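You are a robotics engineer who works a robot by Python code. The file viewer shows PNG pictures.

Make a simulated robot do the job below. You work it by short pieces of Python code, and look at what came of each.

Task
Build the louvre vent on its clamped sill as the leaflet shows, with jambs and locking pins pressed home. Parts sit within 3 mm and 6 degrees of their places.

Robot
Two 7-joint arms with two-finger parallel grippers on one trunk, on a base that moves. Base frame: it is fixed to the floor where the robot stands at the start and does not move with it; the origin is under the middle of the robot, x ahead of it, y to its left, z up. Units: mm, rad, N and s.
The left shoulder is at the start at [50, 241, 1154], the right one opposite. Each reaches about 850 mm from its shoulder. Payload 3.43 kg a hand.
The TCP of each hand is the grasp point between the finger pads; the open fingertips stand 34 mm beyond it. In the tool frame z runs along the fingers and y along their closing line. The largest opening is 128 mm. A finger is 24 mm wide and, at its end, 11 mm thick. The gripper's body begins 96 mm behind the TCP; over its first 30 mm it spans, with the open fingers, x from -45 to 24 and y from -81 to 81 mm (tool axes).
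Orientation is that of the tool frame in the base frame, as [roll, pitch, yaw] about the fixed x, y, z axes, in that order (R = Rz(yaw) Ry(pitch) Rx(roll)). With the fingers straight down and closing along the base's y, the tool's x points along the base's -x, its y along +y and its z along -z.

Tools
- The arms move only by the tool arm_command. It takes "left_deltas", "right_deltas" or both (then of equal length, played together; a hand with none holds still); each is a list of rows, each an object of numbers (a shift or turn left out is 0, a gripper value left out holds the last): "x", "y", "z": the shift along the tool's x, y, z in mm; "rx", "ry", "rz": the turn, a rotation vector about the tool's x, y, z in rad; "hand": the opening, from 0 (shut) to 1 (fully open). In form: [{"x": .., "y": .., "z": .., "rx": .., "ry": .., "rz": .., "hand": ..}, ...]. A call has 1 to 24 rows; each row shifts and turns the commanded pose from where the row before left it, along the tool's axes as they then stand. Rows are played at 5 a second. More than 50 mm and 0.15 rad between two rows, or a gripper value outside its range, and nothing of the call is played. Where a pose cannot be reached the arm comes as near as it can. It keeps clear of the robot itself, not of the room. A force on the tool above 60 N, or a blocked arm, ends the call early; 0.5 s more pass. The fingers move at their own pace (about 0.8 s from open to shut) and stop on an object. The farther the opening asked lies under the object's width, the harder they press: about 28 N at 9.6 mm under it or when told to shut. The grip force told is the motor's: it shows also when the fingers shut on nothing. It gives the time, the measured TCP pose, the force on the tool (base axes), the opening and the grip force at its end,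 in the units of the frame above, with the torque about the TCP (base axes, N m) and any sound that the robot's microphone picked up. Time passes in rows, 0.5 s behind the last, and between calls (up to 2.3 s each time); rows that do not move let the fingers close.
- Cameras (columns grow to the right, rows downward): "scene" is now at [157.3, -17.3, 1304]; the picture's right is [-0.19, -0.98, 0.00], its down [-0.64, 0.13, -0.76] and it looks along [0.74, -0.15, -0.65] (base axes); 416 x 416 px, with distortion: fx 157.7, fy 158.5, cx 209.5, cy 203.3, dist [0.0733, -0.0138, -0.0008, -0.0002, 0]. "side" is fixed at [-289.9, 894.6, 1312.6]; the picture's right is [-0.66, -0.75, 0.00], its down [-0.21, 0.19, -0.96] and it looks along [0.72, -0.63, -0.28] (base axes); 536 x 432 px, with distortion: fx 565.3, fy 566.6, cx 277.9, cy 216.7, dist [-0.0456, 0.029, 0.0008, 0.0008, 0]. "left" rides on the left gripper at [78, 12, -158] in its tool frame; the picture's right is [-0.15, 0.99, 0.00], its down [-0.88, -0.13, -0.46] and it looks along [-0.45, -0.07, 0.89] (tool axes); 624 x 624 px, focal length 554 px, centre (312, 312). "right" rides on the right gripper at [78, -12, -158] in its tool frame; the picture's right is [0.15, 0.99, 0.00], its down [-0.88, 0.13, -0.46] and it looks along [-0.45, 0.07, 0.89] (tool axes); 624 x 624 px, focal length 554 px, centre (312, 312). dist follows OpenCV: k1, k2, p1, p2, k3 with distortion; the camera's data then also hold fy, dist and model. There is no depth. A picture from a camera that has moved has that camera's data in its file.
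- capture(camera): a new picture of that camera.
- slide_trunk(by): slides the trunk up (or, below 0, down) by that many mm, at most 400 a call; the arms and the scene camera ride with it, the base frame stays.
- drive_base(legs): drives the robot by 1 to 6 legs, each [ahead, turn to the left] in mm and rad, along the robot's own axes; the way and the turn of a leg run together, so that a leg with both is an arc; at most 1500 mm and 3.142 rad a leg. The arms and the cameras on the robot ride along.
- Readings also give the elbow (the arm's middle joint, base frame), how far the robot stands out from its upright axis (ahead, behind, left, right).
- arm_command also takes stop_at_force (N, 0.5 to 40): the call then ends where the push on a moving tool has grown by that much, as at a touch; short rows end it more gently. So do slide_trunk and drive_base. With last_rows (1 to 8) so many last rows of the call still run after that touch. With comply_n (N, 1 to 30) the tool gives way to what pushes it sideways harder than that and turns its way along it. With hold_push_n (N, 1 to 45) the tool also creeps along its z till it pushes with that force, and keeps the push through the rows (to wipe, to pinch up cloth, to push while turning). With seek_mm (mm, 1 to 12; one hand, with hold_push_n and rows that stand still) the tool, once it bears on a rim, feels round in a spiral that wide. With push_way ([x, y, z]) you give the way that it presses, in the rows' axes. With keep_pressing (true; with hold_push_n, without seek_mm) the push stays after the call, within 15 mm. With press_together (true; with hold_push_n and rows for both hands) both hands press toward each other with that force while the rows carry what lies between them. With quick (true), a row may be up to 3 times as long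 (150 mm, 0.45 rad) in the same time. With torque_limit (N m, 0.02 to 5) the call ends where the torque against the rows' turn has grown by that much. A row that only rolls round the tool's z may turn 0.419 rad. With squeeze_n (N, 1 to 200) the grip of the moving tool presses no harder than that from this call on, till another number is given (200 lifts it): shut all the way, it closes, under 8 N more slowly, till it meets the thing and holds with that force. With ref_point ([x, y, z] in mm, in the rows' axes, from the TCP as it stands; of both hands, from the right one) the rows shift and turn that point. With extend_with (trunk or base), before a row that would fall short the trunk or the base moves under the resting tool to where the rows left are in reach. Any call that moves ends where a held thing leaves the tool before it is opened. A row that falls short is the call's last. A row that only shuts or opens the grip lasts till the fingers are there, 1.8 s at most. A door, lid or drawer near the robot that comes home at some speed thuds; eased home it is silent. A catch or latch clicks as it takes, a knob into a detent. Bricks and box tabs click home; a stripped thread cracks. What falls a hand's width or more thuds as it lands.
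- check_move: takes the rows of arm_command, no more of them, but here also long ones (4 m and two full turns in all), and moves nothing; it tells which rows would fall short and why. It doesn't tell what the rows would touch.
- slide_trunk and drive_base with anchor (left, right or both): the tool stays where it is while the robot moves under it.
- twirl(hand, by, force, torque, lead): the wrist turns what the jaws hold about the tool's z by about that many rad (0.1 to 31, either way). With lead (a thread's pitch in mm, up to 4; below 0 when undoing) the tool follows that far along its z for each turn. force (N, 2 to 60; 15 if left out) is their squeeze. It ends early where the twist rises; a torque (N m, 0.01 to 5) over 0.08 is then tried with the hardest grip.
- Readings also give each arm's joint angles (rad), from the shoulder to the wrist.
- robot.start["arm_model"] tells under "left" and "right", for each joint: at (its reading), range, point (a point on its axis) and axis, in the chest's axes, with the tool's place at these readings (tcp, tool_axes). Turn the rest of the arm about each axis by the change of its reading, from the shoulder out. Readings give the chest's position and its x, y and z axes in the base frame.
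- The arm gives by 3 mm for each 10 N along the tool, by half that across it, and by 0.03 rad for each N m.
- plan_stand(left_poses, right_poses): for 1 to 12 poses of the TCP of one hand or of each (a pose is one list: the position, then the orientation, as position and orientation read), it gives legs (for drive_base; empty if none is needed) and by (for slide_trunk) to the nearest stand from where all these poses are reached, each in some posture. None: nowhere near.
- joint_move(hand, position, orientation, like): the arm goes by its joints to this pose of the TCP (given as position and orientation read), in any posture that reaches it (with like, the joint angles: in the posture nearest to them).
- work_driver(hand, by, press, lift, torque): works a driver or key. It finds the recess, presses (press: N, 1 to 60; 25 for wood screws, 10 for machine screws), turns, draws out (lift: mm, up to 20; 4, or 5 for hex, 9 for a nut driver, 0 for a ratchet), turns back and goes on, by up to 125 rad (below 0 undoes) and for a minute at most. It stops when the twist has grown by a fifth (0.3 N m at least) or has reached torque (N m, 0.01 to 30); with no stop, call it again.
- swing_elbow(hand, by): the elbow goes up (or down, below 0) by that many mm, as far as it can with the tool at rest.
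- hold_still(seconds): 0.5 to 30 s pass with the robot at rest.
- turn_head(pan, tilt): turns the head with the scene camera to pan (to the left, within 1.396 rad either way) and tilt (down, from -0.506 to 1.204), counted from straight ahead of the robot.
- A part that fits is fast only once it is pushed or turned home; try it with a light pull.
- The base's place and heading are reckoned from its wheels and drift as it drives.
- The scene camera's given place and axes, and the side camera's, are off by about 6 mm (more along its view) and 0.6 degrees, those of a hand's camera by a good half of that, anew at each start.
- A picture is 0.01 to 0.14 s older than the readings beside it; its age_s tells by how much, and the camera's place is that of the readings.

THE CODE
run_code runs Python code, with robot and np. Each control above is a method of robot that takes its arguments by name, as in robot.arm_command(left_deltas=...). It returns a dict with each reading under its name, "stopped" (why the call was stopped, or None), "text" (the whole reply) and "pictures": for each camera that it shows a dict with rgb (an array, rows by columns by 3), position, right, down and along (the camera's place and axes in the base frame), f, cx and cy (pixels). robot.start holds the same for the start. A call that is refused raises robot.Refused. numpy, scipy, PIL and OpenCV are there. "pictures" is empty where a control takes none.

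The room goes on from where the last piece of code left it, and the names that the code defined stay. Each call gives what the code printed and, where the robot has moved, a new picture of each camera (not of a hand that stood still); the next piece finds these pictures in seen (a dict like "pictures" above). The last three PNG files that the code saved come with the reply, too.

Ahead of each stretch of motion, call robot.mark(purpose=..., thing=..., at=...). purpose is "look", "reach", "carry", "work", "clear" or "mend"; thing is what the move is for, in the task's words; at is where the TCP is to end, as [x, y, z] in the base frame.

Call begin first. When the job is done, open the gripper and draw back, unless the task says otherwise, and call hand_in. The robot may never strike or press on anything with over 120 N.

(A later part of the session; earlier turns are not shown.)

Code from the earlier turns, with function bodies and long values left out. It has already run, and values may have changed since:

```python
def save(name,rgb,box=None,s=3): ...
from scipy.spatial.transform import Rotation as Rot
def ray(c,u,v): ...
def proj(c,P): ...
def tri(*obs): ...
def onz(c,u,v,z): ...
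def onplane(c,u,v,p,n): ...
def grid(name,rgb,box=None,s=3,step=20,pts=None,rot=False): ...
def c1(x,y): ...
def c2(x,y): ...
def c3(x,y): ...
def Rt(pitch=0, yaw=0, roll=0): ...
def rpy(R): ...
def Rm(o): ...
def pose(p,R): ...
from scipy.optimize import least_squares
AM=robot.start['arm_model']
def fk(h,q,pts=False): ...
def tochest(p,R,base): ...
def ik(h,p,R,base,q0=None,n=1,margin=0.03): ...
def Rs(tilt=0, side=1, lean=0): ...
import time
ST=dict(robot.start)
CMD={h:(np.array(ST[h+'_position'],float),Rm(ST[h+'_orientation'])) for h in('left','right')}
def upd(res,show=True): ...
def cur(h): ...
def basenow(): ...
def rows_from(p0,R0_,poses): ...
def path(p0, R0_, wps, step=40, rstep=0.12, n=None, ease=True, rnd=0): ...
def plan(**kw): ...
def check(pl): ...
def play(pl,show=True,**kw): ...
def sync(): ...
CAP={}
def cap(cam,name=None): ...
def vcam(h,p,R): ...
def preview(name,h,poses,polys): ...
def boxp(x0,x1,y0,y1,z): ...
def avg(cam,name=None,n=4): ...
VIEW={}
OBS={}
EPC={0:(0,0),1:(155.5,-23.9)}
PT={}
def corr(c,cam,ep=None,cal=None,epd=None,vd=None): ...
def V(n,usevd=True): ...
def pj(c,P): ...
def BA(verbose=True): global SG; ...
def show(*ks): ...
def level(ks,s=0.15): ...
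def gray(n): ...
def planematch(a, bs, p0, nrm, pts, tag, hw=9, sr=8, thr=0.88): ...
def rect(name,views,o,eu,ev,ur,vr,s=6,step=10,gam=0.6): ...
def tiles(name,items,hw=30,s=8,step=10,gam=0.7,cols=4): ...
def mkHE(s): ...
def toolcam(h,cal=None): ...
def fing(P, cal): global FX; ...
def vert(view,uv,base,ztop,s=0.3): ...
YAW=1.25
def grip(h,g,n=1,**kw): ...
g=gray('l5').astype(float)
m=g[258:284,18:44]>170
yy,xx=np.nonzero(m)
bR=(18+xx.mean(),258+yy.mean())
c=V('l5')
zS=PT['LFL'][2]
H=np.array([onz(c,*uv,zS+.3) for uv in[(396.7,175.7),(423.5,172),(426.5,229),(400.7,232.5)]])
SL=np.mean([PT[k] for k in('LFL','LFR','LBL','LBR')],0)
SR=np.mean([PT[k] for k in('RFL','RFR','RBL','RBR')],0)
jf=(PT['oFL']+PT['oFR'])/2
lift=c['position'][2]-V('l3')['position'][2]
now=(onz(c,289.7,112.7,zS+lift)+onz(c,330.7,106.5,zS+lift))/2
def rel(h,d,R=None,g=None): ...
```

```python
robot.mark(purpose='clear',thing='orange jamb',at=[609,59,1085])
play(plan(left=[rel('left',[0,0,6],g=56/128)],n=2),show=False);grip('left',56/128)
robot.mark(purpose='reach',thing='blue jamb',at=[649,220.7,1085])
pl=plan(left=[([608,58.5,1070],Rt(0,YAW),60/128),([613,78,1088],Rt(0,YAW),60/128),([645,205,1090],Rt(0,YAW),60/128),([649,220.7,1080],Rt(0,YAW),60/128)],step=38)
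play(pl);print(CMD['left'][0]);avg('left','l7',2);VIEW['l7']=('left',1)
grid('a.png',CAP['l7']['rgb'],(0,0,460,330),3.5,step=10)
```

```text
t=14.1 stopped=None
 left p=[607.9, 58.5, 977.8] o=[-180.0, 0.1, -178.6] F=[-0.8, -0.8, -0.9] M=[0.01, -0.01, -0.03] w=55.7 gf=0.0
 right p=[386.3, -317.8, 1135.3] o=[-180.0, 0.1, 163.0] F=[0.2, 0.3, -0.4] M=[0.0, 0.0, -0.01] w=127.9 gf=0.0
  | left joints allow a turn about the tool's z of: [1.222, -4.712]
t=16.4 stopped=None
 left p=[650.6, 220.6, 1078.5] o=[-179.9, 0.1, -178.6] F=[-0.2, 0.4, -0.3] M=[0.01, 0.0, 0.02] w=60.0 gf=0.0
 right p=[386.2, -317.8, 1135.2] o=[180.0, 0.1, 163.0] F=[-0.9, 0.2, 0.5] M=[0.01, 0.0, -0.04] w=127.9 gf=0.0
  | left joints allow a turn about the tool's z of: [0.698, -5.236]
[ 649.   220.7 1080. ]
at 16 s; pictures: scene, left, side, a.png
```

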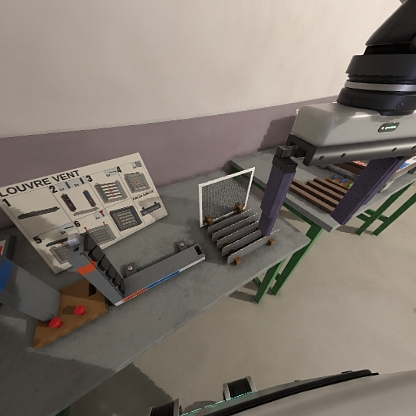

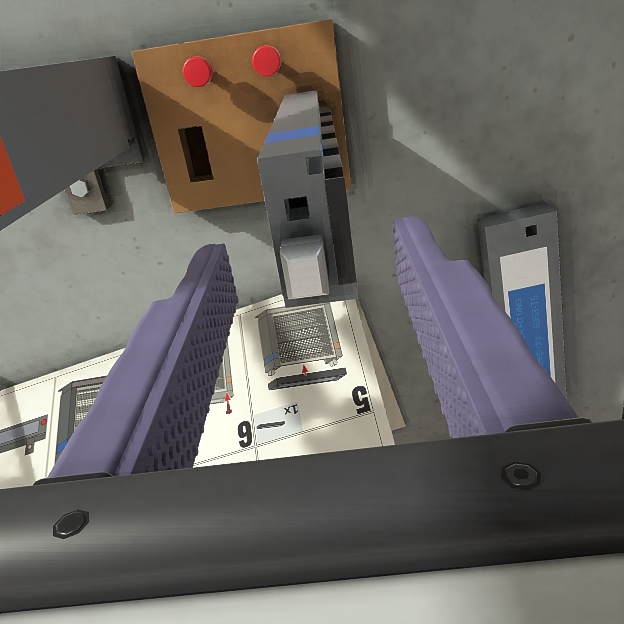

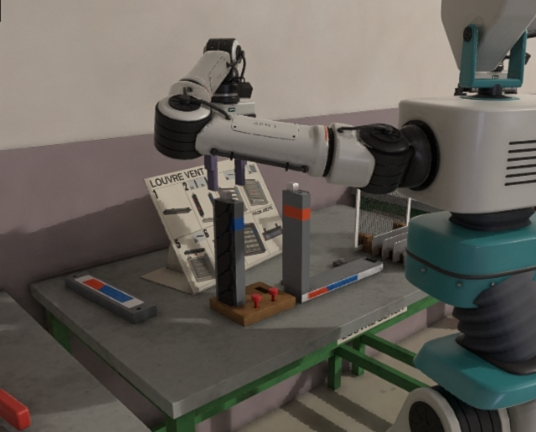

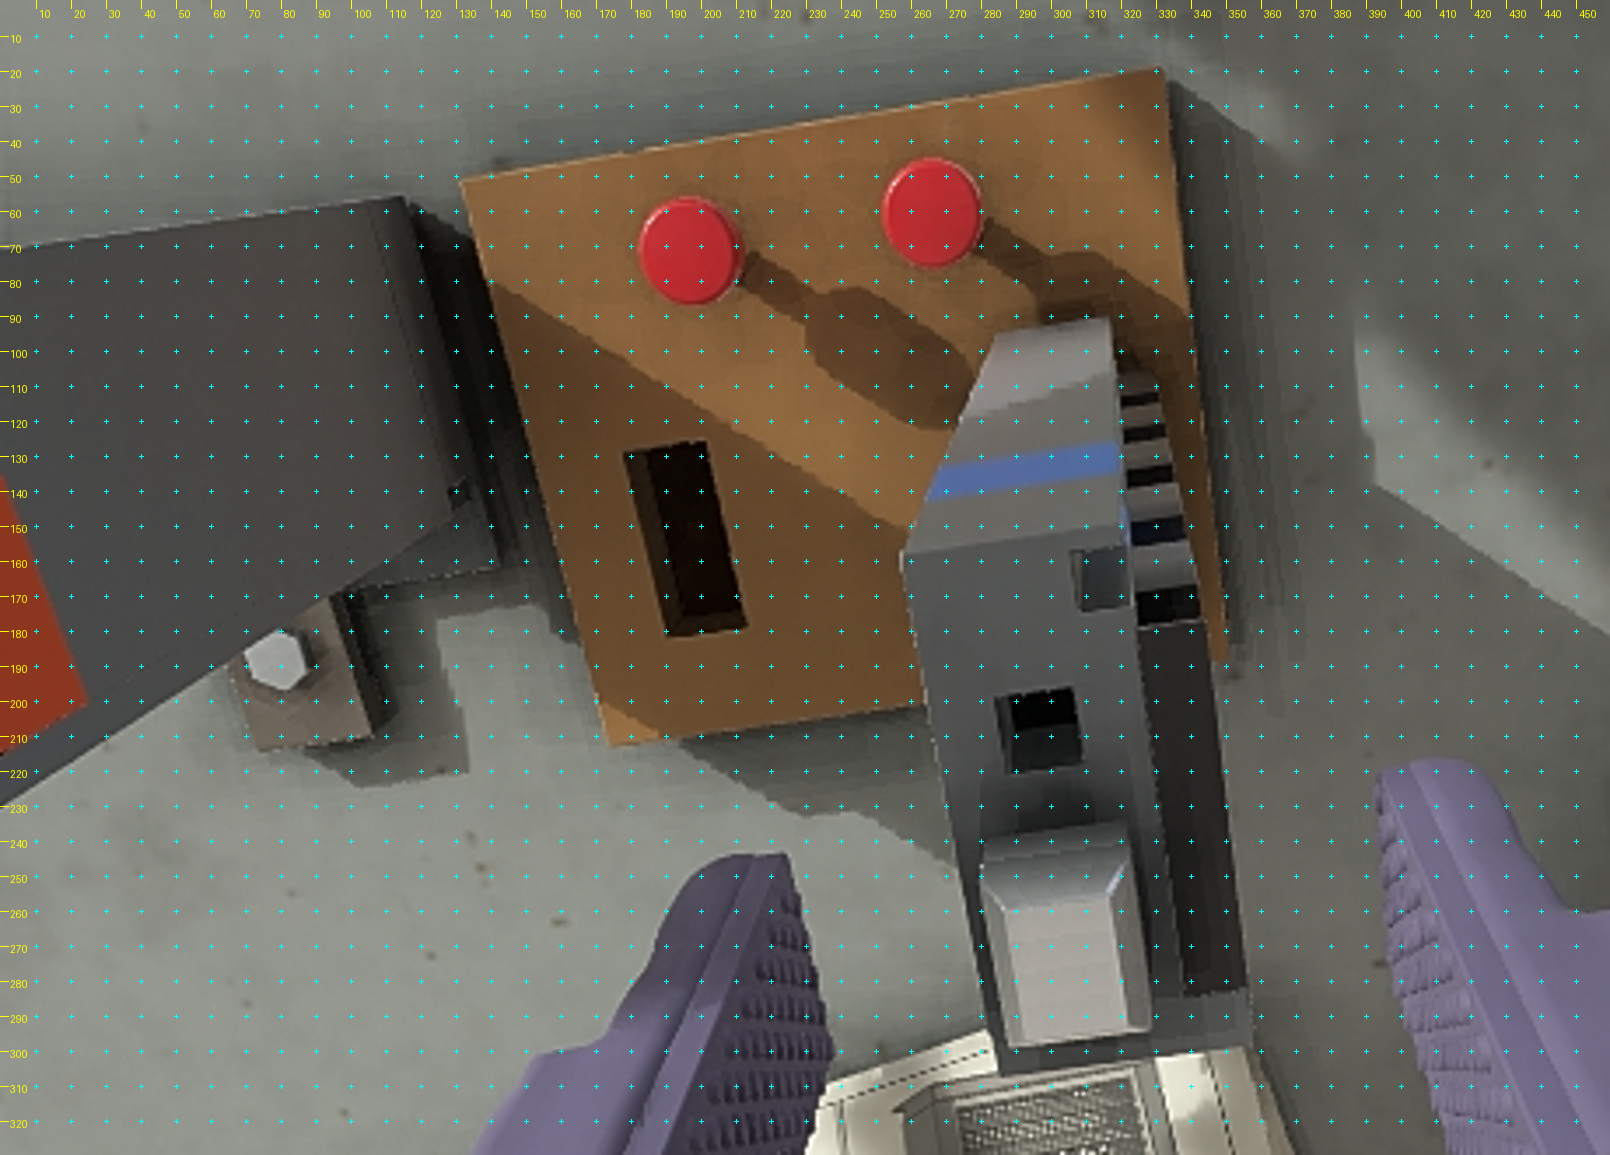

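```python
c=V('l7');print([onz(c,*uv,1015) for uv in[(257,157.5),(321,148.5),(285,306.5),(358,298.5)]],onz(c,284.5,94.7,784.6),onz(c,316.5,90.3,784.6),onz(c,196,71.5,810))
robot.mark(purpose='reach',thing='blue jamb',at=[649,220.7,980])
play(plan(left=[([649,220.7,980],Rt(0,YAW),52/128)],step=30));avg('left','l8',2);VIEW['l8']=('left',1)
grip('left',0);avg('left','l9',2);VIEW['l9']=('left',1)
tiles('a.png',[(CAP['l8']['rgb'],310,130),(CAP['l9']['rgb'],310,130)],hw=110,s=4,step=10)
```

```text
[array([ 616.6,  203.1, 1015. ]), array([ 616.1,  228.5, 1015. ]), array([ 683. ,  204.9, 1015. ]), array([ 682.9,  237.8, 1015. ])] [617.1 204.2 784.6] [616.8 228.8 784.6] [592.1 145.5 810. ]
t=17.9 stopped=None
 left p=[649.4, 220.5, 978.0] o=[-179.9, 0.1, -178.6] F=[-0.3, 0.0, -0.4] M=[-0.01, -0.01, -0.02] w=52.1 gf=0.1
 right p=[386.3, -317.8, 1135.2] o=[-180.0, 0.1, 163.0] F=[-0.1, 0.2, -0.8] M=[-0.02, 0.01, 0.01] w=127.9 gf=0.0
  | left joints allow a turn about the tool's z of: [0.698, -5.061]
t=18.6 stopped=None
 left p=[648.9, 221.0, 980.4] o=[-179.9, 0.1, -178.6] F=[0.3, 0.7, -0.7] M=[0.03, 0.0, -0.02] w=32.6 gf=28.1
 right p=[386.3, -317.8, 1135.2] o=[-180.0, 0.1, 163.0] F=[0.0, -0.1, 0.0] M=[0.0, 0.02, 0.0] w=127.9 gf=0.1
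  | left joints allow a turn about the tool's z of: [0.698, -5.061]
at 19 s; pictures: scene, left, side, a.png
```

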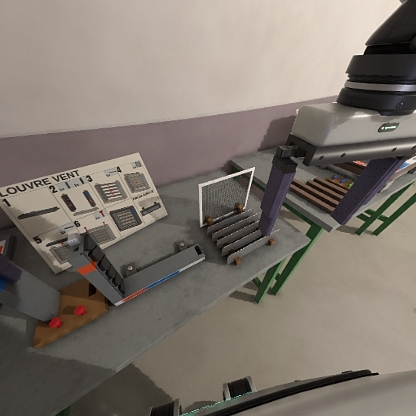

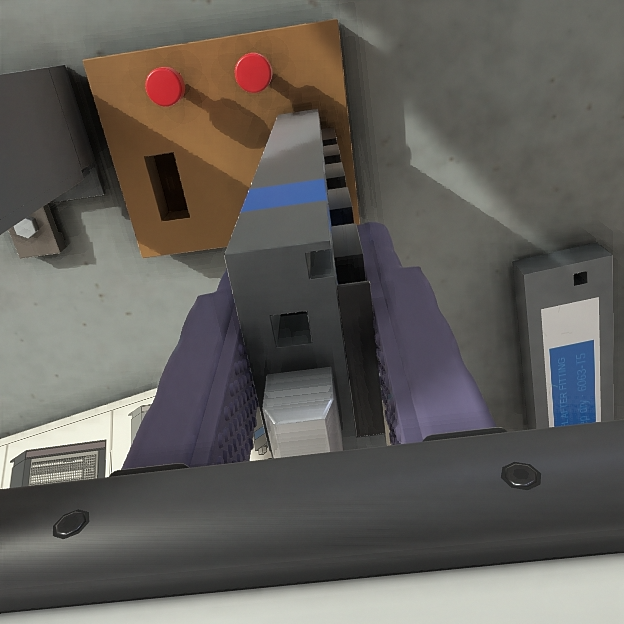

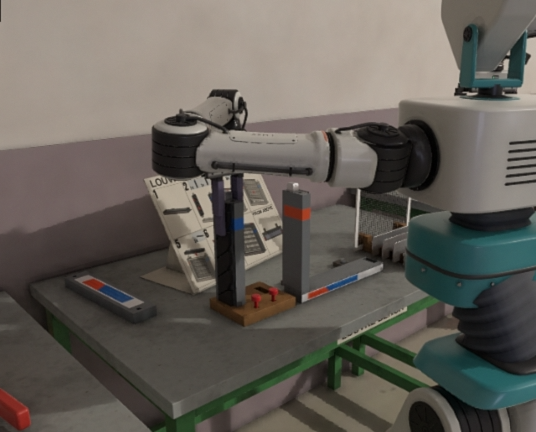

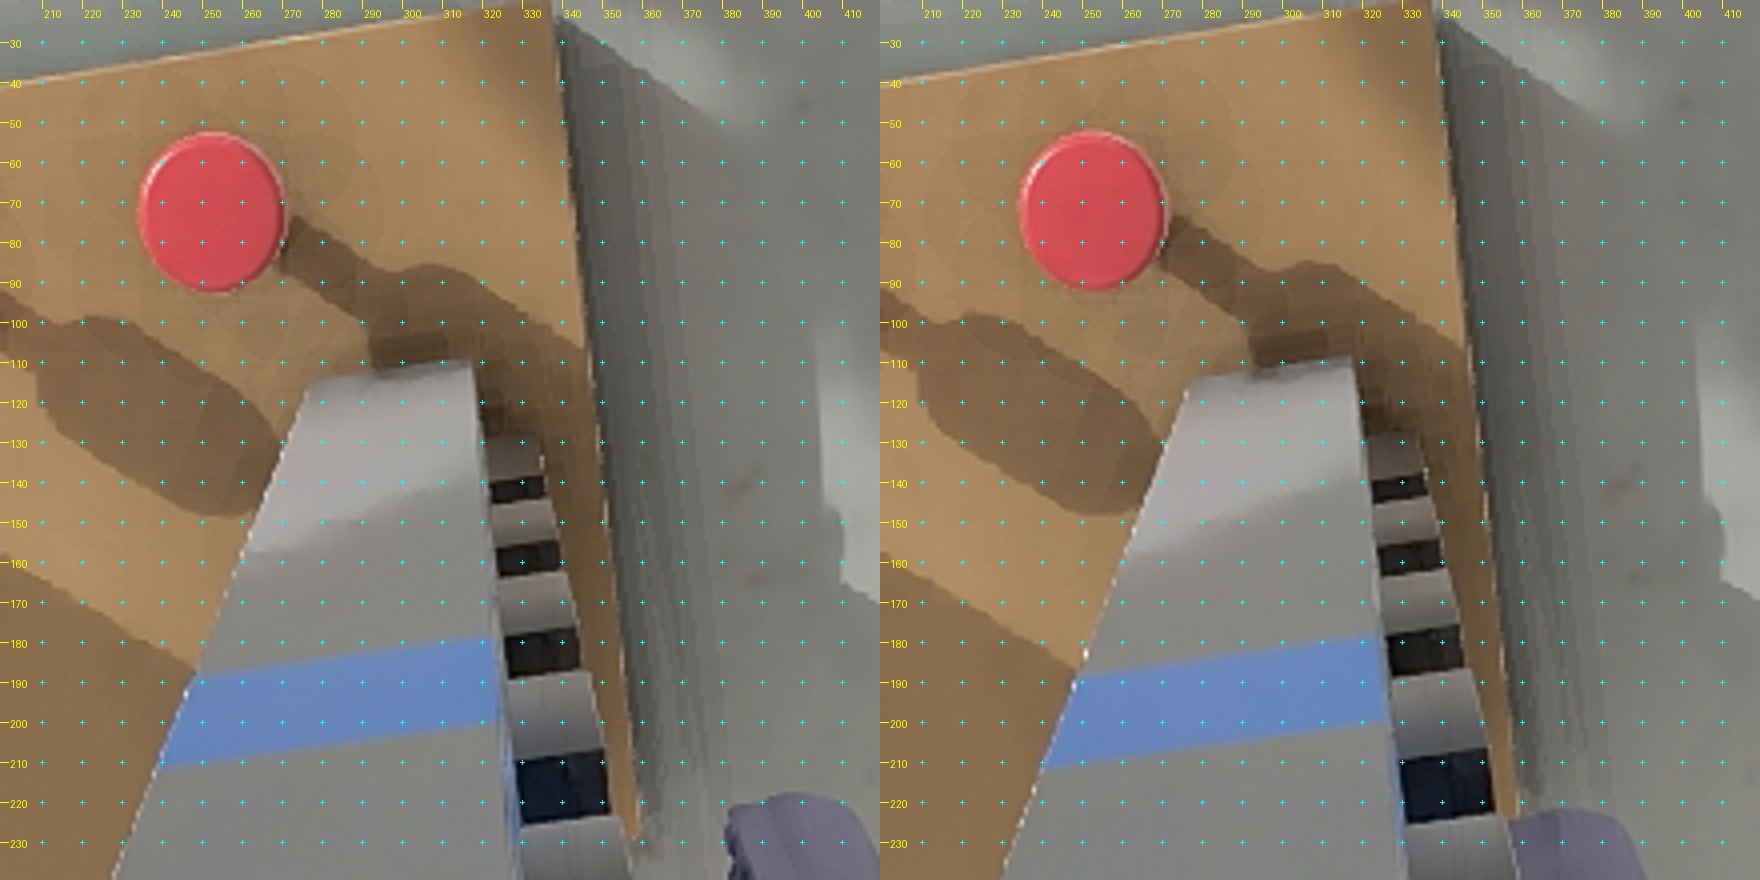

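```python
def smooth(p0,pts,n=60):
    from scipy.interpolate import BSpline
    P=np.vstack([p0]+[np.array(p,float) for p in pts]);k=min(3,len(P)-1);m=len(P)
    t=np.r_[[0]*k,np.linspace(0,1,m-k+1),[1]*k]
    return BSpline(t,P,k)(np.linspace(0,1,n+1)[1:])
Rj=Rt(0,YAW);pB=np.array([614.4,-209.4,980])
play(plan(left=[([649,220.7,1012],Rj,None)],step=16,ease=False),show=False) if False else None
pts=smooth(np.array([649,220.7,1008]),[[649,220.7,1030],[690,170,1030],[712,90,1030],[706,0,1030],[650,-130,1030],pB+[0,0,50],pB+[0,0,36]])
wp=[([649,220.7,1008],Rj,None)]+[(p,Rj,None) for p in pts]
pl=plan(left=wp,step=28);check(pl);print(np.array([p for p,_,_ in pl['left']]).round())
```

```text
every row is in reach
[[ 649.  221.  993.]
 [ 651.  218. 1019.]
 [ 666.  198. 1029.]
 [ 680.  176. 1030.]
 [ 692.  152. 1030.]
 [ 700.  127. 1030.]
 [ 706.  101. 1030.]
 [ 708.   74. 1030.]
 [ 708.   48. 1030.]
 [ 704.   21. 1030.]
 [ 698.   -5. 1030.]
 [ 690.  -30. 1030.]
 [ 681.  -55. 1030.]
 [ 671.  -80. 1030.]
 [ 661. -104. 1030.]
 [ 650. -129. 1030.]
 [ 640. -153. 1030.]
 [ 629. -177. 1029.]
 [ 618. -201. 1025.]
 [ 614. -209. 1016.]]
at 19 s; pictures: scene, side
```

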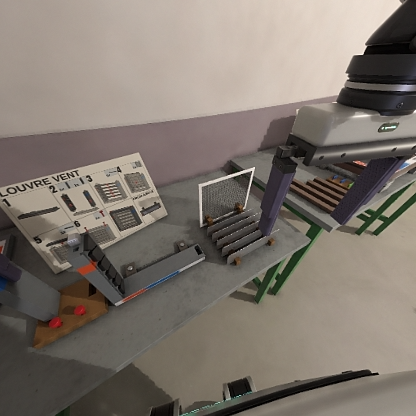

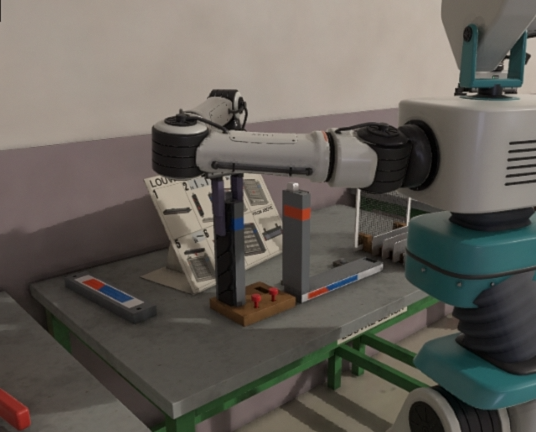

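```python
robot.mark(purpose='carry',thing='blue jamb',at=pB.round().tolist())
p1=np.array([649,220.7,1018.])
pts=smooth(p1,[[649,220.7,1034],[690,170,1032],[712,90,1030],[706,0,1030],[650,-130,1030],pB+[0,0,50],pB+[0,0,36]])
ps=[(np.array([649,220.7,z]),Rj,None) for z in(988,1002,1018)]+path(p1,Rj,[(p,Rj,None) for p in pts],step=28)
play({'left':ps});print(CMD['left'][0]);avg('left','l10',2);VIEW['l10']=('left',1);avg('right','r10',2);VIEW['r10']=('right',1)
grid('a.png',CAP['l10']['rgb'],(230,50,624,300),4,step=10)
grid('b.png',CAP['r10']['rgb'],(380,260,560,480),6,step=10)
```

```text
t=23.4 stopped=None
 left p=[615.8, -210.4, 1015.7] o=[-179.9, 0.1, -178.6] F=[0.0, 0.1, -2.5] M=[-0.02, -0.04, -0.02] w=32.7 gf=27.5
 right p=[386.5, -317.8, 1135.1] o=[-180.0, 0.1, 163.0] F=[-0.3, 0.2, 0.6] M=[-0.01, -0.02, -0.03] w=127.9 gf=0.0
  | left joints allow a turn about the tool's z of: [1.222, -4.887]
[ 614.4 -209.4 1016. ]
at 23 s; pictures: scene, left, side, a.png, b.png
```

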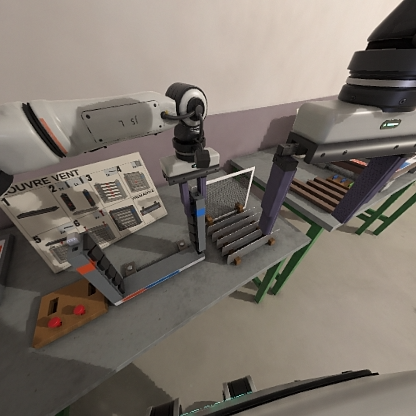

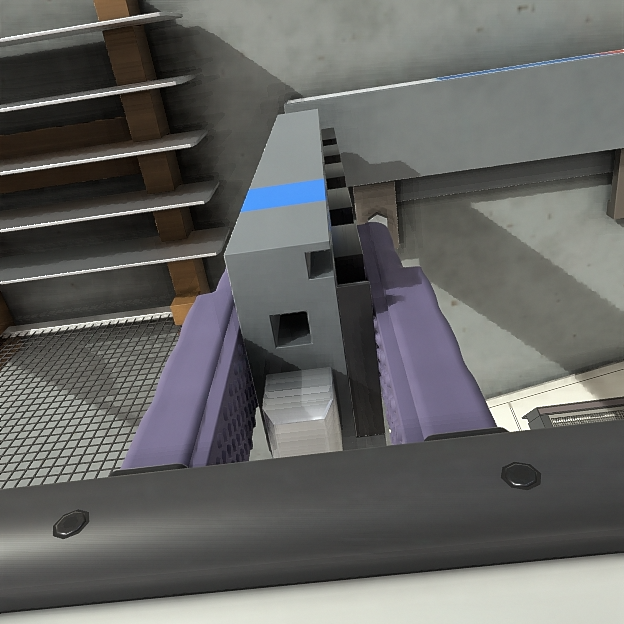

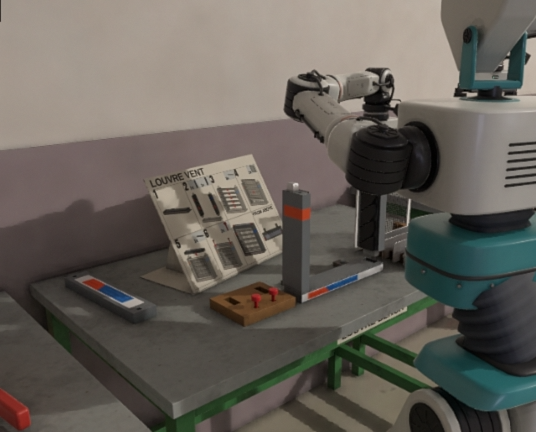

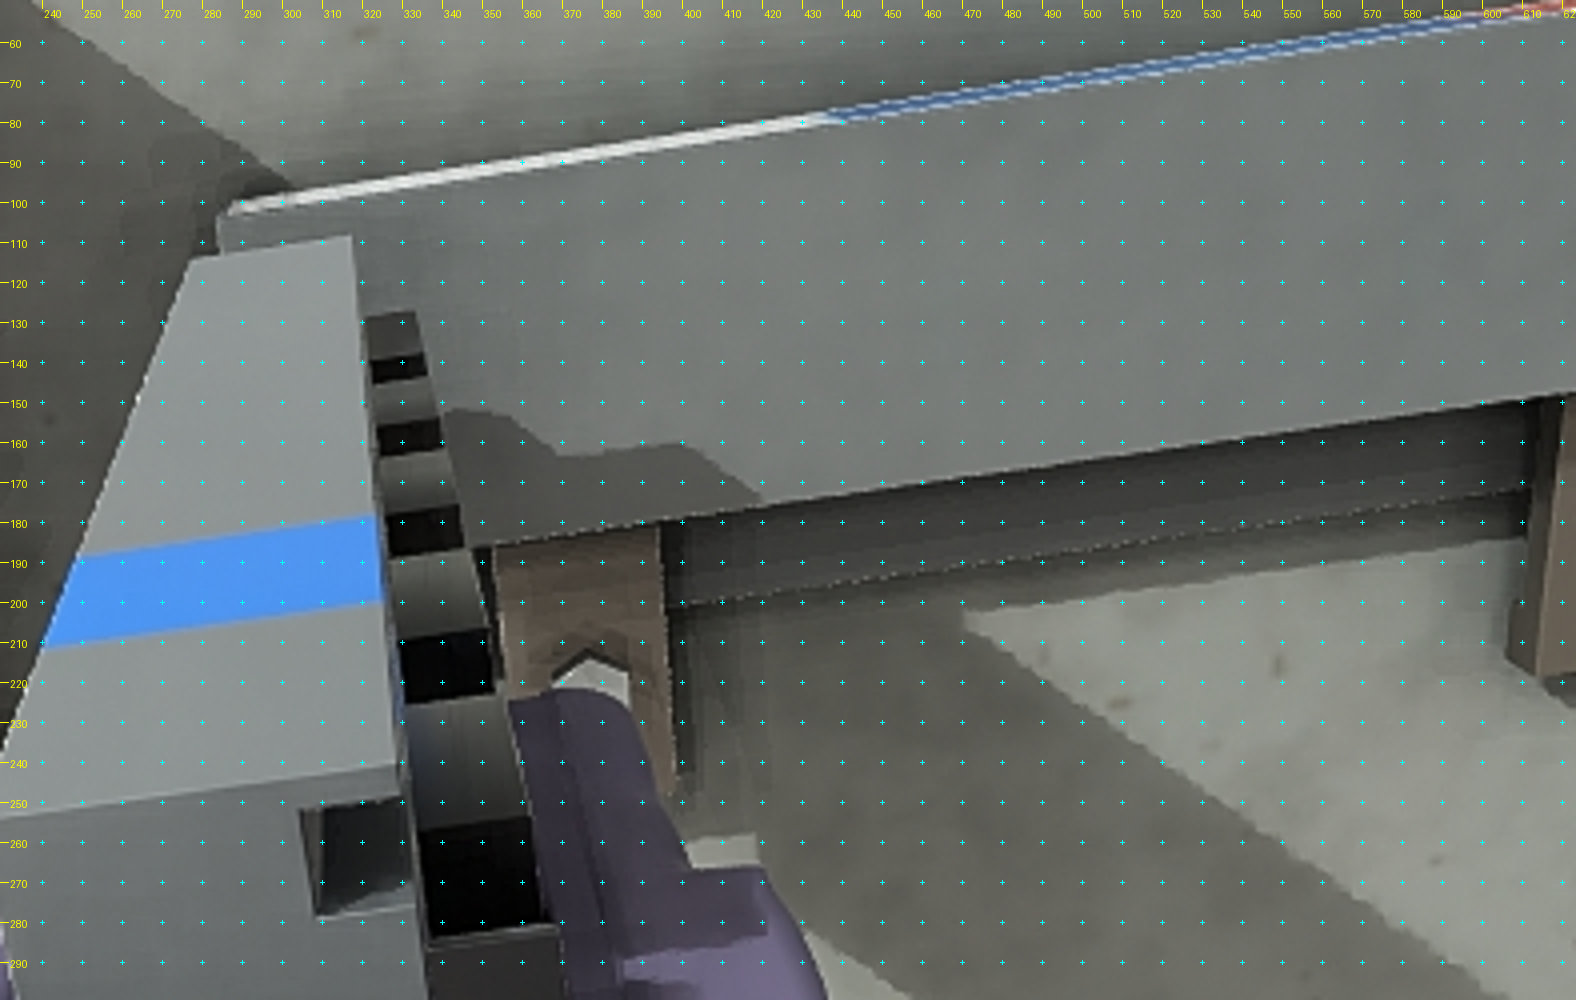

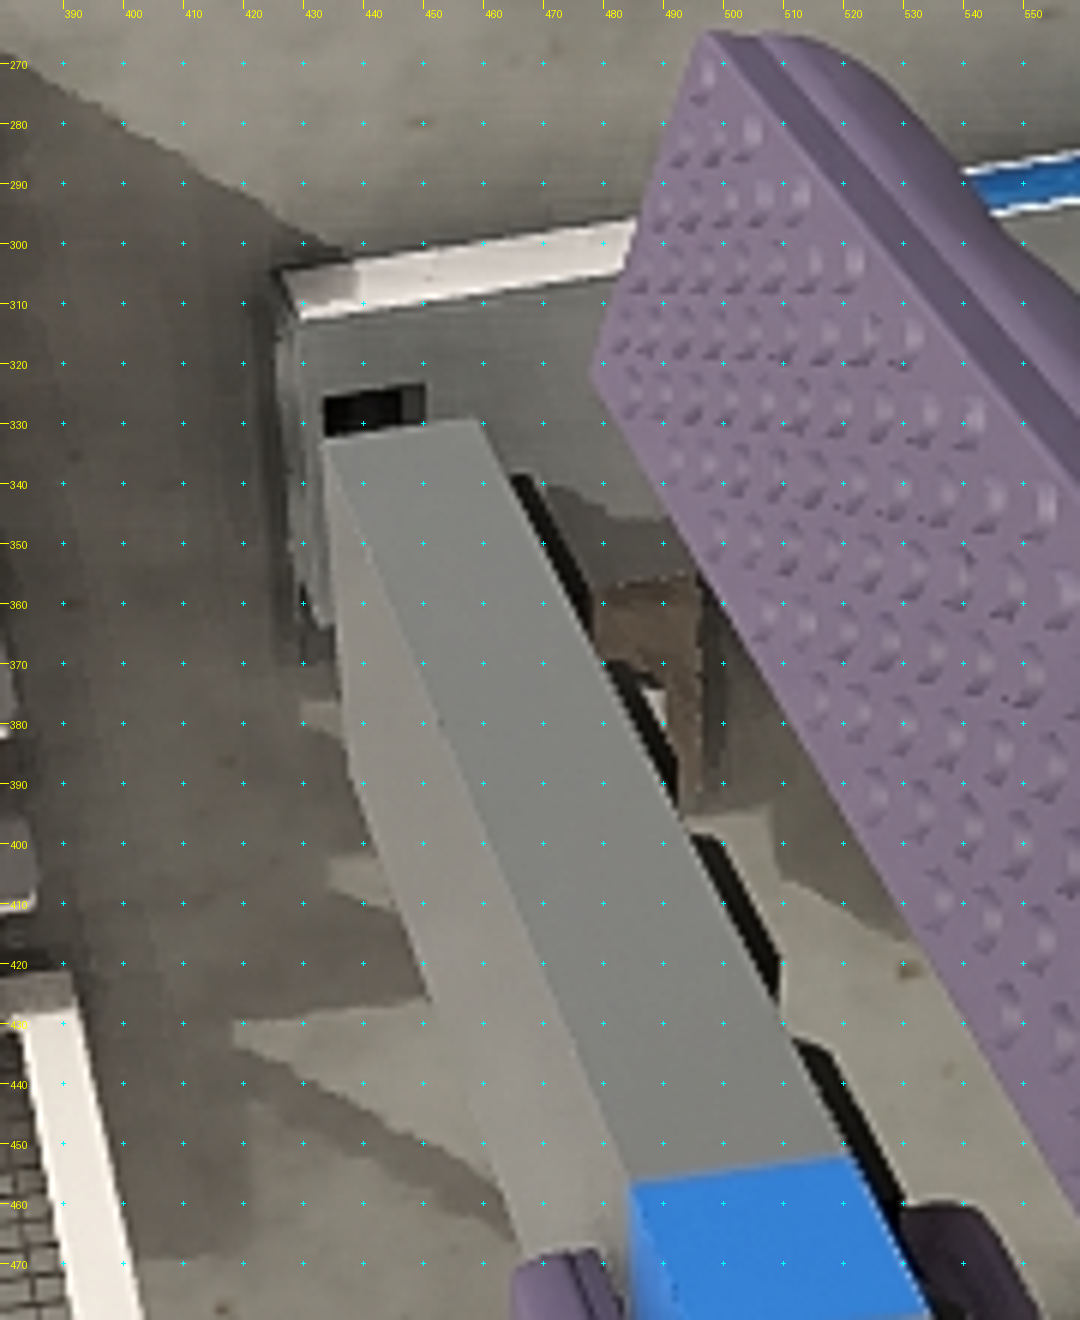

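```python
c=V('l10');zS=784.4
s=onz(c,283.3,103.3,zS);j=onz(c,277,114.3,zS+36);j2=onz(c,317.3,108,zS+36);print(s,j,j2,s-j, onz(c,540,67.5,zS))
c=V('r10');s=onz(c,428.5,313,zS);j=onz(c,433.2,332.7,zS+36);print(s,j,s-j)
```

```text
[ 580.8 -227.9  784.4] [ 582.6 -230.4  820.4] [ 581.9 -205.7  820.4] [ -1.8   2.5 -36. ] [578.5 -60.5 784.4]
[ 582.  -224.9  784.4] [ 584.6 -227.4  820.4] [ -2.6   2.5 -36. ]
at 23 s; pictures: none, as the robot has not moved
```

```python
robot.mark(purpose='work',thing='blue jamb',at=[612.5,-207,978])
ps=path(*CMD['left'],[rel('left',[-1.9,2.4,-7]),rel('left',[-1.9,2.4,-43])],step=4.5,ease=False)
res=play({'left':ps},stop_at_force=25)
avg('left','l11',2);avg('right','r11',2);avg('side','sd11',3)
tiles('b.png',[(CAP['sd11']['rgb'],370,255),(CAP['r11']['rgb'],445,325),(CAP['l11']['rgb'],300,125)],hw=35,s=8,step=10)
```

```text
t=25.8 stopped=None
 left p=[614.9, -209.3, 981.3] o=[180.0, 0.2, -178.6] F=[4.3, -0.9, 15.7] M=[0.05, 0.03, -0.04] w=32.7 gf=27.6
 right p=[385.2, -317.6, 1135.7] o=[-180.0, 0.1, 163.0] F=[-0.3, 0.3, -0.5] M=[0.01, 0.03, -0.01] w=127.9 gf=0.0
  | left joints allow a turn about the tool's z of: [1.222, -4.887]
  | heard: snap
at 26 s; pictures: scene, left, side, b.png
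```

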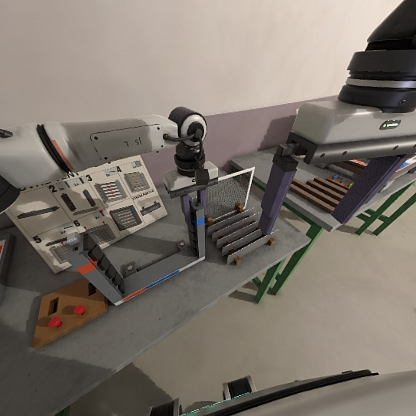

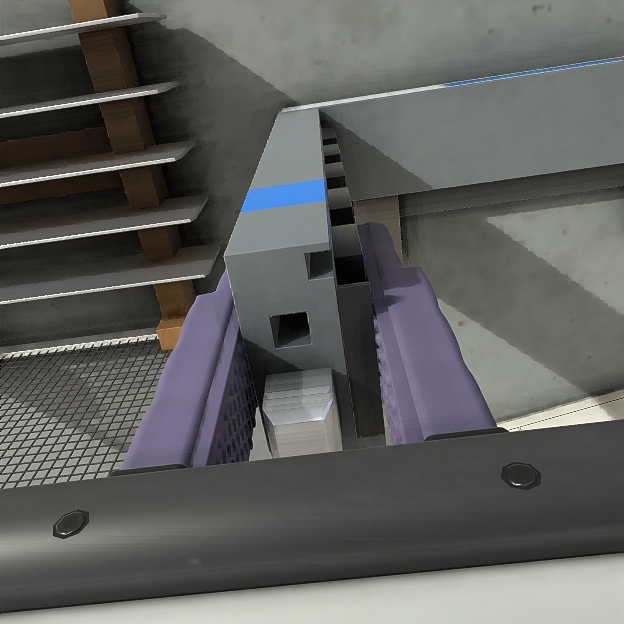

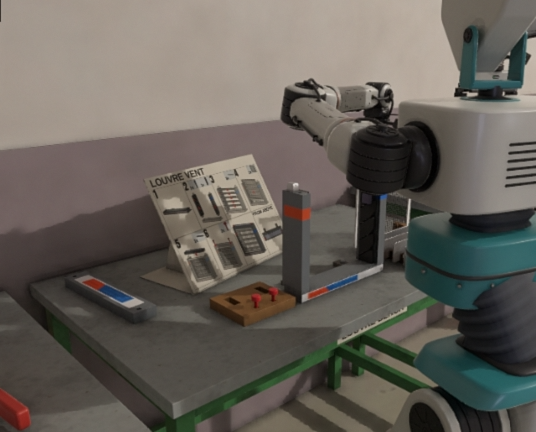

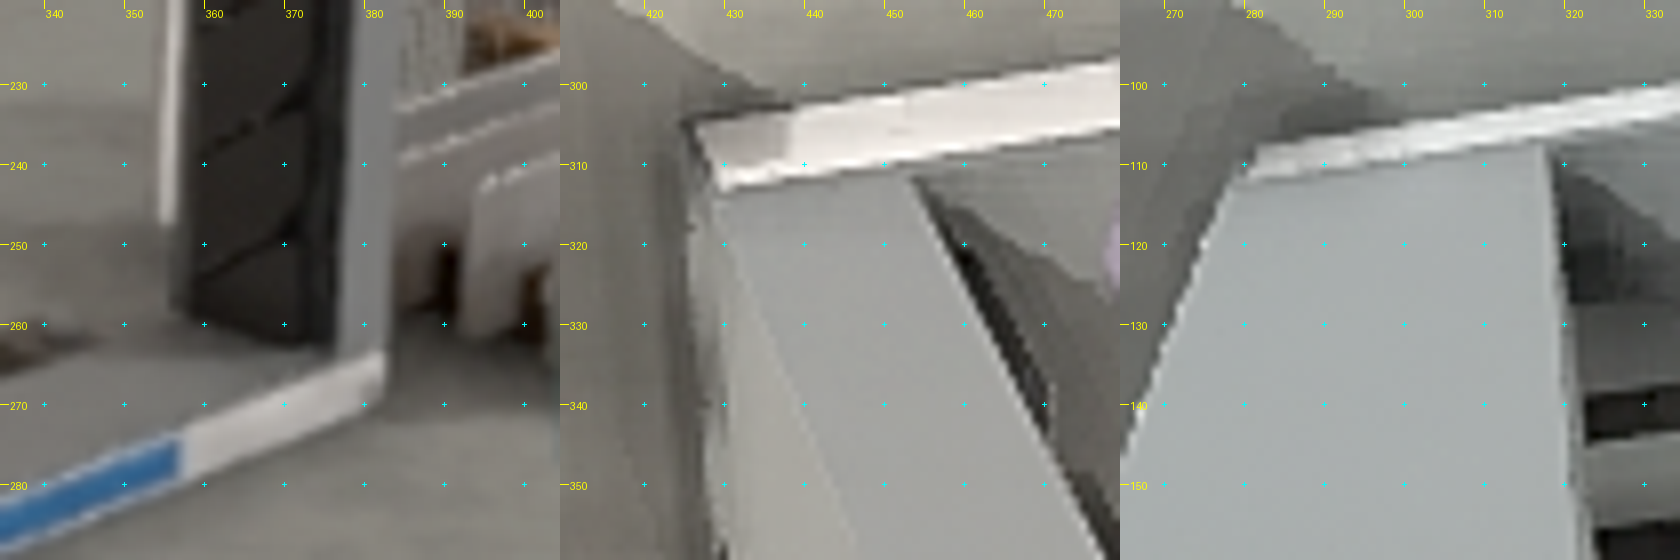

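```python
def Rz(a): return Rot.from_euler('z',a,degrees=True).as_matrix()
def RS(tilt,side,lean=0): return Rz(YAW)@Rs(tilt,side,lean)
def geo(h,p,R,base):
    # all arm solutions (sampled over the elbow) -> list of q
    pc,Rc=tochest(p,R,base);rg=np.array(AM[h]['range']);return pc,Rc,rg
def ikm(h,p,R,base,q0,w=1.0):
    pc,Rc=tochest(p,R,base);rg=np.array(AM[h]['range']);mid=rg.mean(1);hf=(rg[:,1]-rg[:,0])/2
    def f(q):
        a,B=fk(h,q);m=hf-np.abs(q-mid)
        return np.r_[a-pc,200*Rot.from_matrix(B@Rc.T).as_rotvec(),w*np.maximum(0,0.6-m)*3,0.1*(q-q0)]
    s=least_squares(f,q0,max_nfev=40);q=s.x
    return np.linalg.norm(s.fun[:6]),q,(hf-np.abs(q-mid))
qs=np.array([1.5,0.8,-1.4,1.5,-1.3,1.7,-1.0])
print(fk('right',qs,True))
t=time.time()
for base in [(70,0,0,1120),(70,-6,-.13,1120),(100,-10,-.19,1120),(100,0,0,1120),(70,0,.15,1120)]:
  for side,lean in ((1,0),(-1,0),(1,20)):
    PP=[([523,-408,815],RS(0,side,lean)),([668,-406,815],RS(0,side,lean)),([540,-77,860],RS(55,side,lean)),([587,-76,827],RS(55,side,lean)),([540,-77,1040],RS(55,side,lean))]
    q=qs.copy();q[6]=-2.5*0+(-2.5 if side==1 else 0.3);o=[]
    for p,R in PP:
        e,q,m=ikm('right',p,R,base,q);o.append((round(e),round(m.min(),2),int(m.argmin())+1))
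        if len(o)==1:q1=q
        if len(o)==3:q3=q
    print(base,side,lean,[tuple(map(float,x)) for x in o],q1.round(1),q3.round(1))
print(time.time()-t)
```

```text
(array([ 470.17123499, -219.68688929, -202.92199975]), array([[-0.13146029,  0.96674209, -0.21938241],
       [ 0.95480467,  0.18298992,  0.23423086],
       [ 0.2665857 , -0.17867508, -0.94710576]]), array([[  50.        , -176.8       ,    0.        ],
       [  50.        , -241.2       ,    0.        ],
       [ 114.56320374, -307.93062929,   -4.62880513],
       [ 279.74144851, -449.83534177,  -13.07214761],
       [ 365.99583315, -404.27326614,   -3.02135693],
       [ 522.01854559, -274.87501141,   20.6003466 ],
       [ 509.87928321, -262.01934271,  -31.48007287]]))
(70, 0, 0, 1120) 1 0 [(0.0, -1.26, 7.0), (0.0, -1.61, 7.0), (0.0, 0.18, 5.0), (0.0, 0.11, 5.0), (0.0, 0.2, 4.0)] [ 1.6  1.2 -1.9  1.7 -1.6  1.3 -4.3] [ 1.8  0.3 -2.3  2.2 -2.7  1.5 -2.4]
(70, 0, 0, 1120) -1 0 [(0.0, 0.6, 6.0), (0.0, 0.6, 6.0), (0.0, 0.16, 5.0), (0.0, 0.07, 5.0), (0.0, 0.2, 4.0)] [ 1.4  1.2 -1.6  1.7 -1.6  1.4 -1.1] [ 1.8  0.3 -2.2  2.2 -2.7  1.5  0.7]
(70, 0, 0, 1120) 1 20 [(0.0, -1.56, 7.0), (1.0, -1.98, 7.0), (0.0, -0.21, 5.0), (0.0, -0.25, 5.0), (0.0, 0.11, 4.0)] [ 0.8  1.2 -0.8  1.5 -1.5  1.5 -4.6] [ 1.6  0.7 -2.2  2.3 -3.1  1.1 -2.7]
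(70, -6, -0.13, 1120) 1 0 [(0.0, -1.28, 7.0), (0.0, -1.76, 7.0), (0.0, 0.21, 5.0), (0.0, 0.15, 5.0), (0.0, 0.32, 4.0)] [ 1.6  1.  -1.8  1.5 -1.6  1.4 -4.3] [ 1.8  0.1 -2.2  2.1 -2.7  1.4 -2.5]
(70, -6, -0.13, 1120) -1 0 [(0.0, 0.6, 6.0), (0.0, 0.41, 4.0), (0.0, 0.18, 5.0), (0.0, 0.12, 5.0), (0.0, 0.32, 4.0)] [ 1.5  1.  -1.7  1.5 -1.6  1.4 -1.1] [ 1.7  0.2 -2.2  2.1 -2.7  1.4  0.6]
(70, -6, -0.13, 1120) 1 20 [(0.0, -1.57, 7.0), (14.0, -2.06, 7.0), (0.0, -0.16, 5.0), (0.0, -0.2, 5.0), (0.0, 0.23, 4.0)] [ 1.1  1.  -1.1  1.3 -1.5  1.5 -4.6] [ 1.6  0.5 -2.2  2.2 -3.   1.  -2.7]
(100, -10, -0.19, 1120) 1 0 [(0.0, -1.24, 7.0), (0.0, -1.64, 7.0), (0.0, 0.21, 5.0), (0.0, 0.15, 5.0), (0.0, 0.28, 4.0)] [ 1.6  0.9 -1.8  1.6 -1.6  1.3 -4.2] [ 1.8  0.1 -2.2  2.2 -2.7  1.4 -2.5]
(100, -10, -0.19, 1120) -1 0 [(0.0, 0.6, 6.0), (0.0, 0.6, 6.0), (0.0, 0.19, 5.0), (0.0, 0.11, 5.0), (0.0, 0.28, 4.0)] [ 1.5  0.9 -1.7  1.6 -1.6  1.4 -1.1] [ 1.7  0.1 -2.2  2.2 -2.7  1.5  0.6]
(100, -10, -0.19, 1120) 1 20 [(0.0, -1.54, 7.0), (4.0, -2.05, 7.0), (0.0, -0.18, 5.0), (0.0, -0.21, 5.0), (0.0, 0.18, 4.0)] [ 1.1  1.  -1.1  1.4 -1.5  1.5 -4.5] [ 1.6  0.4 -2.2  2.2 -3.   1.  -2.6]
(100, 0, 0, 1120) 1 0 [(0.0, -1.22, 7.0), (0.0, -1.5, 7.0), (0.0, 0.2, 4.0), (0.0, 0.1, 5.0), (0.0, 0.12, 4.0)] [ 1.7  1.3 -2.   1.8 -1.6  1.3 -4.2] [ 1.8  0.2 -2.3  2.3 -2.7  1.5 -2.3]
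(100, 0, 0, 1120) -1 0 [(0.0, 0.6, 6.0), (0.0, 0.6, 6.0), (0.0, 0.2, 4.0), (0.0, 0.08, 5.0), (0.0, 0.12, 4.0)] [ 1.4  1.3 -1.6  1.8 -1.7  1.4 -1.1] [ 1.8  0.2 -2.3  2.3 -2.7  1.5  0.8]
(100, 0, 0, 1120) 1 20 [(0.0, -1.53, 7.0), (0.0, -1.8, 7.0), (0.0, -0.26, 5.0), (0.0, -0.29, 5.0), (0.0, 0.01, 4.0)] [ 0.6  1.2 -0.6  1.6 -1.5  1.5 -4.5] [ 1.6  0.7 -2.2  2.4 -3.1  1.2 -2.7]
(70, 0, 0.15, 1120) 1 0 [(0.0, -1.25, 7.0), (0.0, -1.51, 7.0), (0.0, 0.14, 5.0), (0.0, 0.06, 5.0), (0.0, 0.08, 4.0)] [ 1.7  1.5 -2.   1.8 -1.6  1.3 -4.3] [ 1.8  0.4 -2.3  2.3 -2.7  1.6 -2.4]
(70, 0, 0.15, 1120) -1 0 [(0.0, 0.62, 6.0), (0.0, 0.6, 6.0), (0.0, 0.14, 5.0), (0.0, 0.03, 5.0), (0.0, 0.08, 4.0)] [ 1.3  1.5 -1.5  1.8 -1.6  1.4 -1.1] [ 1.8  0.4 -2.3  2.3 -2.7  1.6  0.7]
(70, 0, 0.15, 1120) 1 20 [(0.0, -1.56, 7.0), (0.0, -1.82, 7.0), (0.0, -0.28, 5.0), (0.0, -0.31, 5.0), (0.0, -0.02, 4.0)] [ 0.1  1.3 -0.1  1.6 -1.5  1.5 -4.6] [ 1.5  0.9 -2.1  2.4 -3.1  1.1 -2.7]
6.047918796539307
at 26 s; pictures: none, as the robot has not moved
```

```python
ex=Rz(YAW)@[1,0,0];ey=Rz(YAW)@[0,1,0];ez=np.array([0,0,1.])
FO_=np.array([577.5,-76.2,784.5])  # middle of the sill's front top edge
def FW(u,v,w,o=None): return (FO_ if o is None else o)+u*ex+v*ey+w*ez
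polys=[np.array([FW(0,s*126,0),FW(66,s*126,0),FW(66,s*126,230),FW(0,s*126,230)]) for s in(1,-1)]
for k in(0,4): polys.append(np.array([FW(-5,123,53+45*k),FW(-5,-123,53+45*k),FW(-54,-123,87+45*k),FW(-54,123,87+45*k)]))
ps=[([640,130,1125],Rt(-8,5,-40)),([640,130,1110],Rt(-12,8,-40)),([630,110,1110],Rt(-8,8,-38))]
preview('a.png','left',ps,polys)
B=(100,-10,-.18,1154)
for p,R in ps: print(ikm('left',p,R,B,np.array(ST['left_joint angles'])))
for base in [(100,-10,-.18,1154),(90,-9,-.16,1154),(80,-7,-.14,1120)]:
  for lean in (0,-10,-20):
    PP=[([523,-408,820],RS(0,-1,lean)),([668,-406,820],RS(0,-1,lean)),([668,-406,880],RS(0,-1,lean)),([530,-77,867],RS(55,-1,lean)),([587,-76,827],RS(55,-1,lean)),([530,-77,1047],RS(55,-1,lean))]
    q=qs.copy();o=[]
    for p,R in PP:
        e,q,m=ikm('right',p,R,base,q);o.append('%.2f(%d)'%(m.min(),m.argmin()+1))
        if len(o)==4:q3=q
    print(base,lean,o,fk('right',q3,True)[2][[3,5]].round().tolist())
```

```text
(np.float64(0.005982280542856496), array([ 1.97854182,  0.97822138, -1.69983242,  1.38569332, -0.76055435,
        1.47178615, -2.4604492 ]), array([0.98851818, 1.37965138, 0.86579758, 1.12757668, 2.10178565,
       0.53534385, 0.5415208 ]))
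(np.float64(0.006173403134967655), array([ 1.94476362,  0.97283938, -1.71011273,  1.36797406, -0.73899535,
        1.47474549, -2.46060705]), array([1.02229638, 1.37426938, 0.85551727, 1.14529594, 2.12334465,
       0.53238451, 0.54136295]))
(np.float64(0.007484540124133336), array([ 1.9410981 ,  0.98954561, -1.6562584 ,  1.50309672, -0.83940026,
        1.39862891, -2.32415701]), array([1.0259619 , 1.39097561, 0.9093716 , 1.01017328, 2.02293974,
       0.60850109, 0.67781299]))
(100, -10, -0.18, 1154) 0 ['0.60(6)', '0.60(6)', '0.60(6)', '0.13(5)', '0.03(5)', '0.23(4)'] [[360.0, -246.0, 21.0], [246.0, -28.0, -152.0]]
(100, -10, -0.18, 1154) -10 ['0.60(6)', '0.61(6)', '0.60(6)', '0.32(2)', '0.20(5)', '0.34(4)'] [[357.0, -201.0, 23.0], [240.0, 13.0, -154.0]]
(100, -10, -0.18, 1154) -20 ['0.58(6)', '0.62(6)', '0.57(6)', '0.21(2)', '0.25(2)', '0.28(2)'] [[351.0, -167.0, 12.0], [241.0, 54.0, -160.0]]
(90, -9, -0.16, 1154) 0 ['0.61(6)', '0.56(4)', '0.60(6)', '0.12(5)', '0.04(5)', '0.25(4)'] [[360.0, -255.0, 21.0], [255.0, -32.0, -152.0]]
(90, -9, -0.16, 1154) -10 ['0.60(6)', '0.61(6)', '0.60(6)', '0.32(5)', '0.20(5)', '0.35(4)'] [[358.0, -209.0, 23.0], [251.0, 9.0, -154.0]]
(90, -9, -0.16, 1154) -20 ['0.58(6)', '0.62(6)', '0.57(6)', '0.24(2)', '0.27(2)', '0.30(2)'] [[353.0, -175.0, 13.0], [252.0, 50.0, -160.0]]
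(80, -7, -0.14, 1120) 0 ['0.60(6)', '0.55(4)', '0.56(6)', '0.21(5)', '0.11(5)', '0.27(4)'] [[355.0, -270.0, 50.0], [265.0, -37.0, -118.0]]
(80, -7, -0.14, 1120) -10 ['0.60(6)', '0.60(6)', '0.56(6)', '0.40(2)', '0.27(5)', '0.37(4)'] [[355.0, -223.0, 54.0], [261.0, 3.0, -120.0]]
(80, -7, -0.14, 1120) -20 ['0.55(6)', '0.60(6)', '0.53(6)', '0.28(2)', '0.31(2)', '0.36(2)'] [[352.0, -187.0, 45.0], [263.0, 44.0, -126.0]]
at 26 s; pictures: a.png
```

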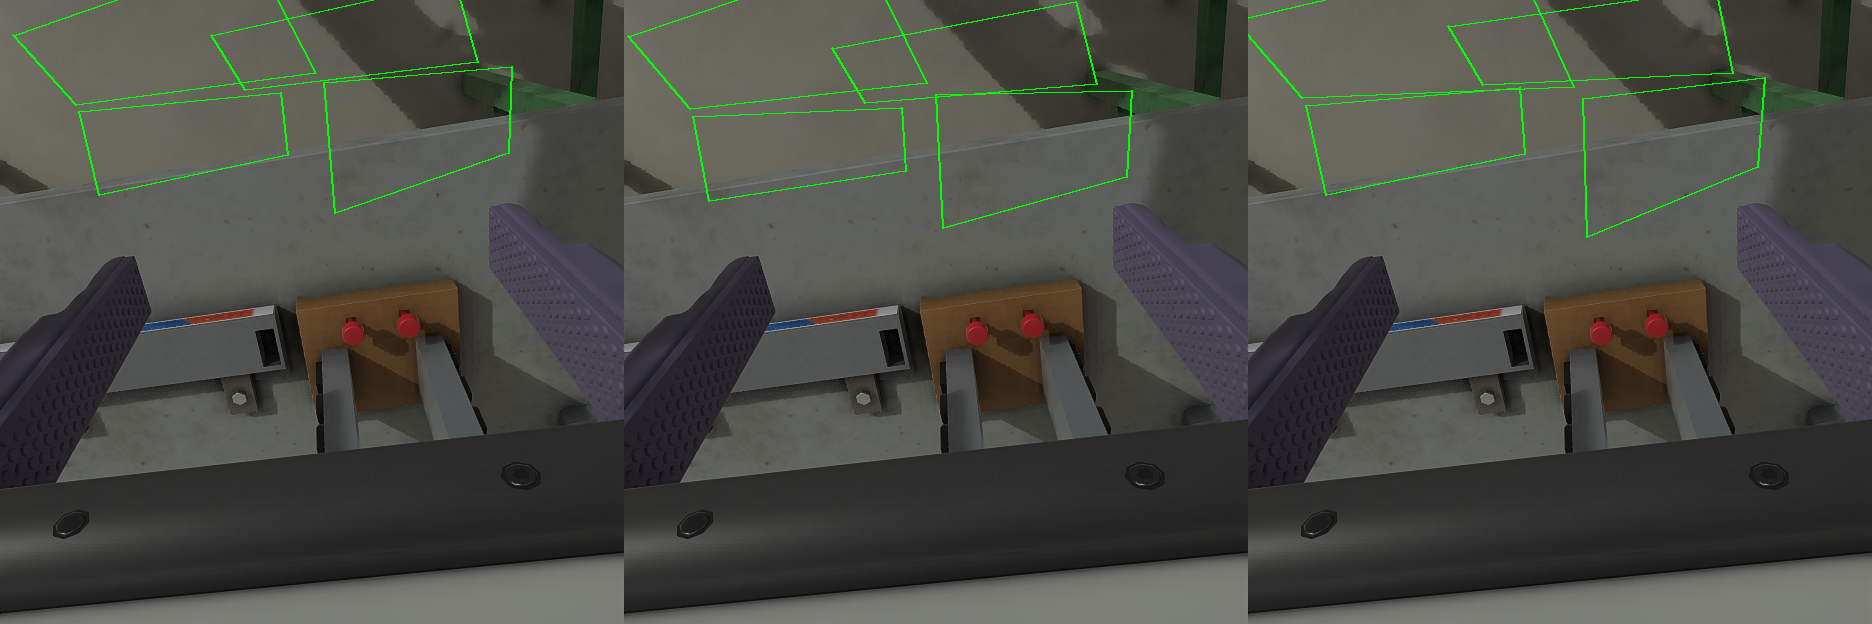

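```python
robot.mark(purpose='clear',thing='blue jamb',at=[614,-205,1095])
play(plan(left=[rel('left',[1,-1,5],g=56/128)],n=2),show=False);upd(robot.arm_command(left_deltas=[{'hand':56/128}]),False)
play(plan(left=[([613.5,-208,1075],Rt(0,YAW),56/128),([613.5,-200,1100],Rt(0,YAW),56/128)],step=35))
avg('left','l12',2);VIEW['l12']=('left',1)
bA=basenow();print(bA,ST['robot x, y, heading']);CMDA={h:tochest(*CMD[h],bA) for h in CMD}
robot.mark(purpose='reach',thing='slats',at=[523,-408,900])
upd(robot.drive_base(legs=[[-68,0.135]]));print(basenow(),ST['robot x, y, heading'])
sync();avg('left','l13',2);avg('right','r13',2);avg('side','sd13',3)
EPC[2]=basenow()[:2]
```

```text
t=28.3 stopped=None
 left p=[615.3, -199.4, 1099.8] o=[180.0, -0.2, -178.6] F=[-0.3, 0.5, -0.7] M=[0.0, 0.01, -0.01] w=55.7 gf=0.0
 right p=[384.5, -318.0, 1136.0] o=[-180.0, 0.1, 163.0] F=[0.4, -0.3, -0.2] M=[-0.02, 0.01, 0.0] w=127.9 gf=0.0
  | left joints allow a turn about the tool's z of: [1.222, -5.061]
(156.7, -24.1, np.float64(-0.29641829701651773), 1151.0) [157.0, -22.9, -0.298]
t=29.6 stopped=None
 left p=[567.8, -121.7, 1099.6] o=[179.8, 0.0, -171.0] F=[-0.3, 0.1, -0.1] M=[-0.03, -0.01, 0.01] w=55.7 gf=0.0
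 right p=[356.7, -269.1, 1136.3] o=[180.0, 0.1, 170.6] F=[0.4, 0.0, -0.7] M=[-0.01, -0.02, 0.01] w=127.9 gf=0.0
(90.7, -7.8, np.float64(-0.1633238619218971), 1151.2) [91.9, -14.4, -0.165]
at 30 s; pictures: scene, right, left, side
```

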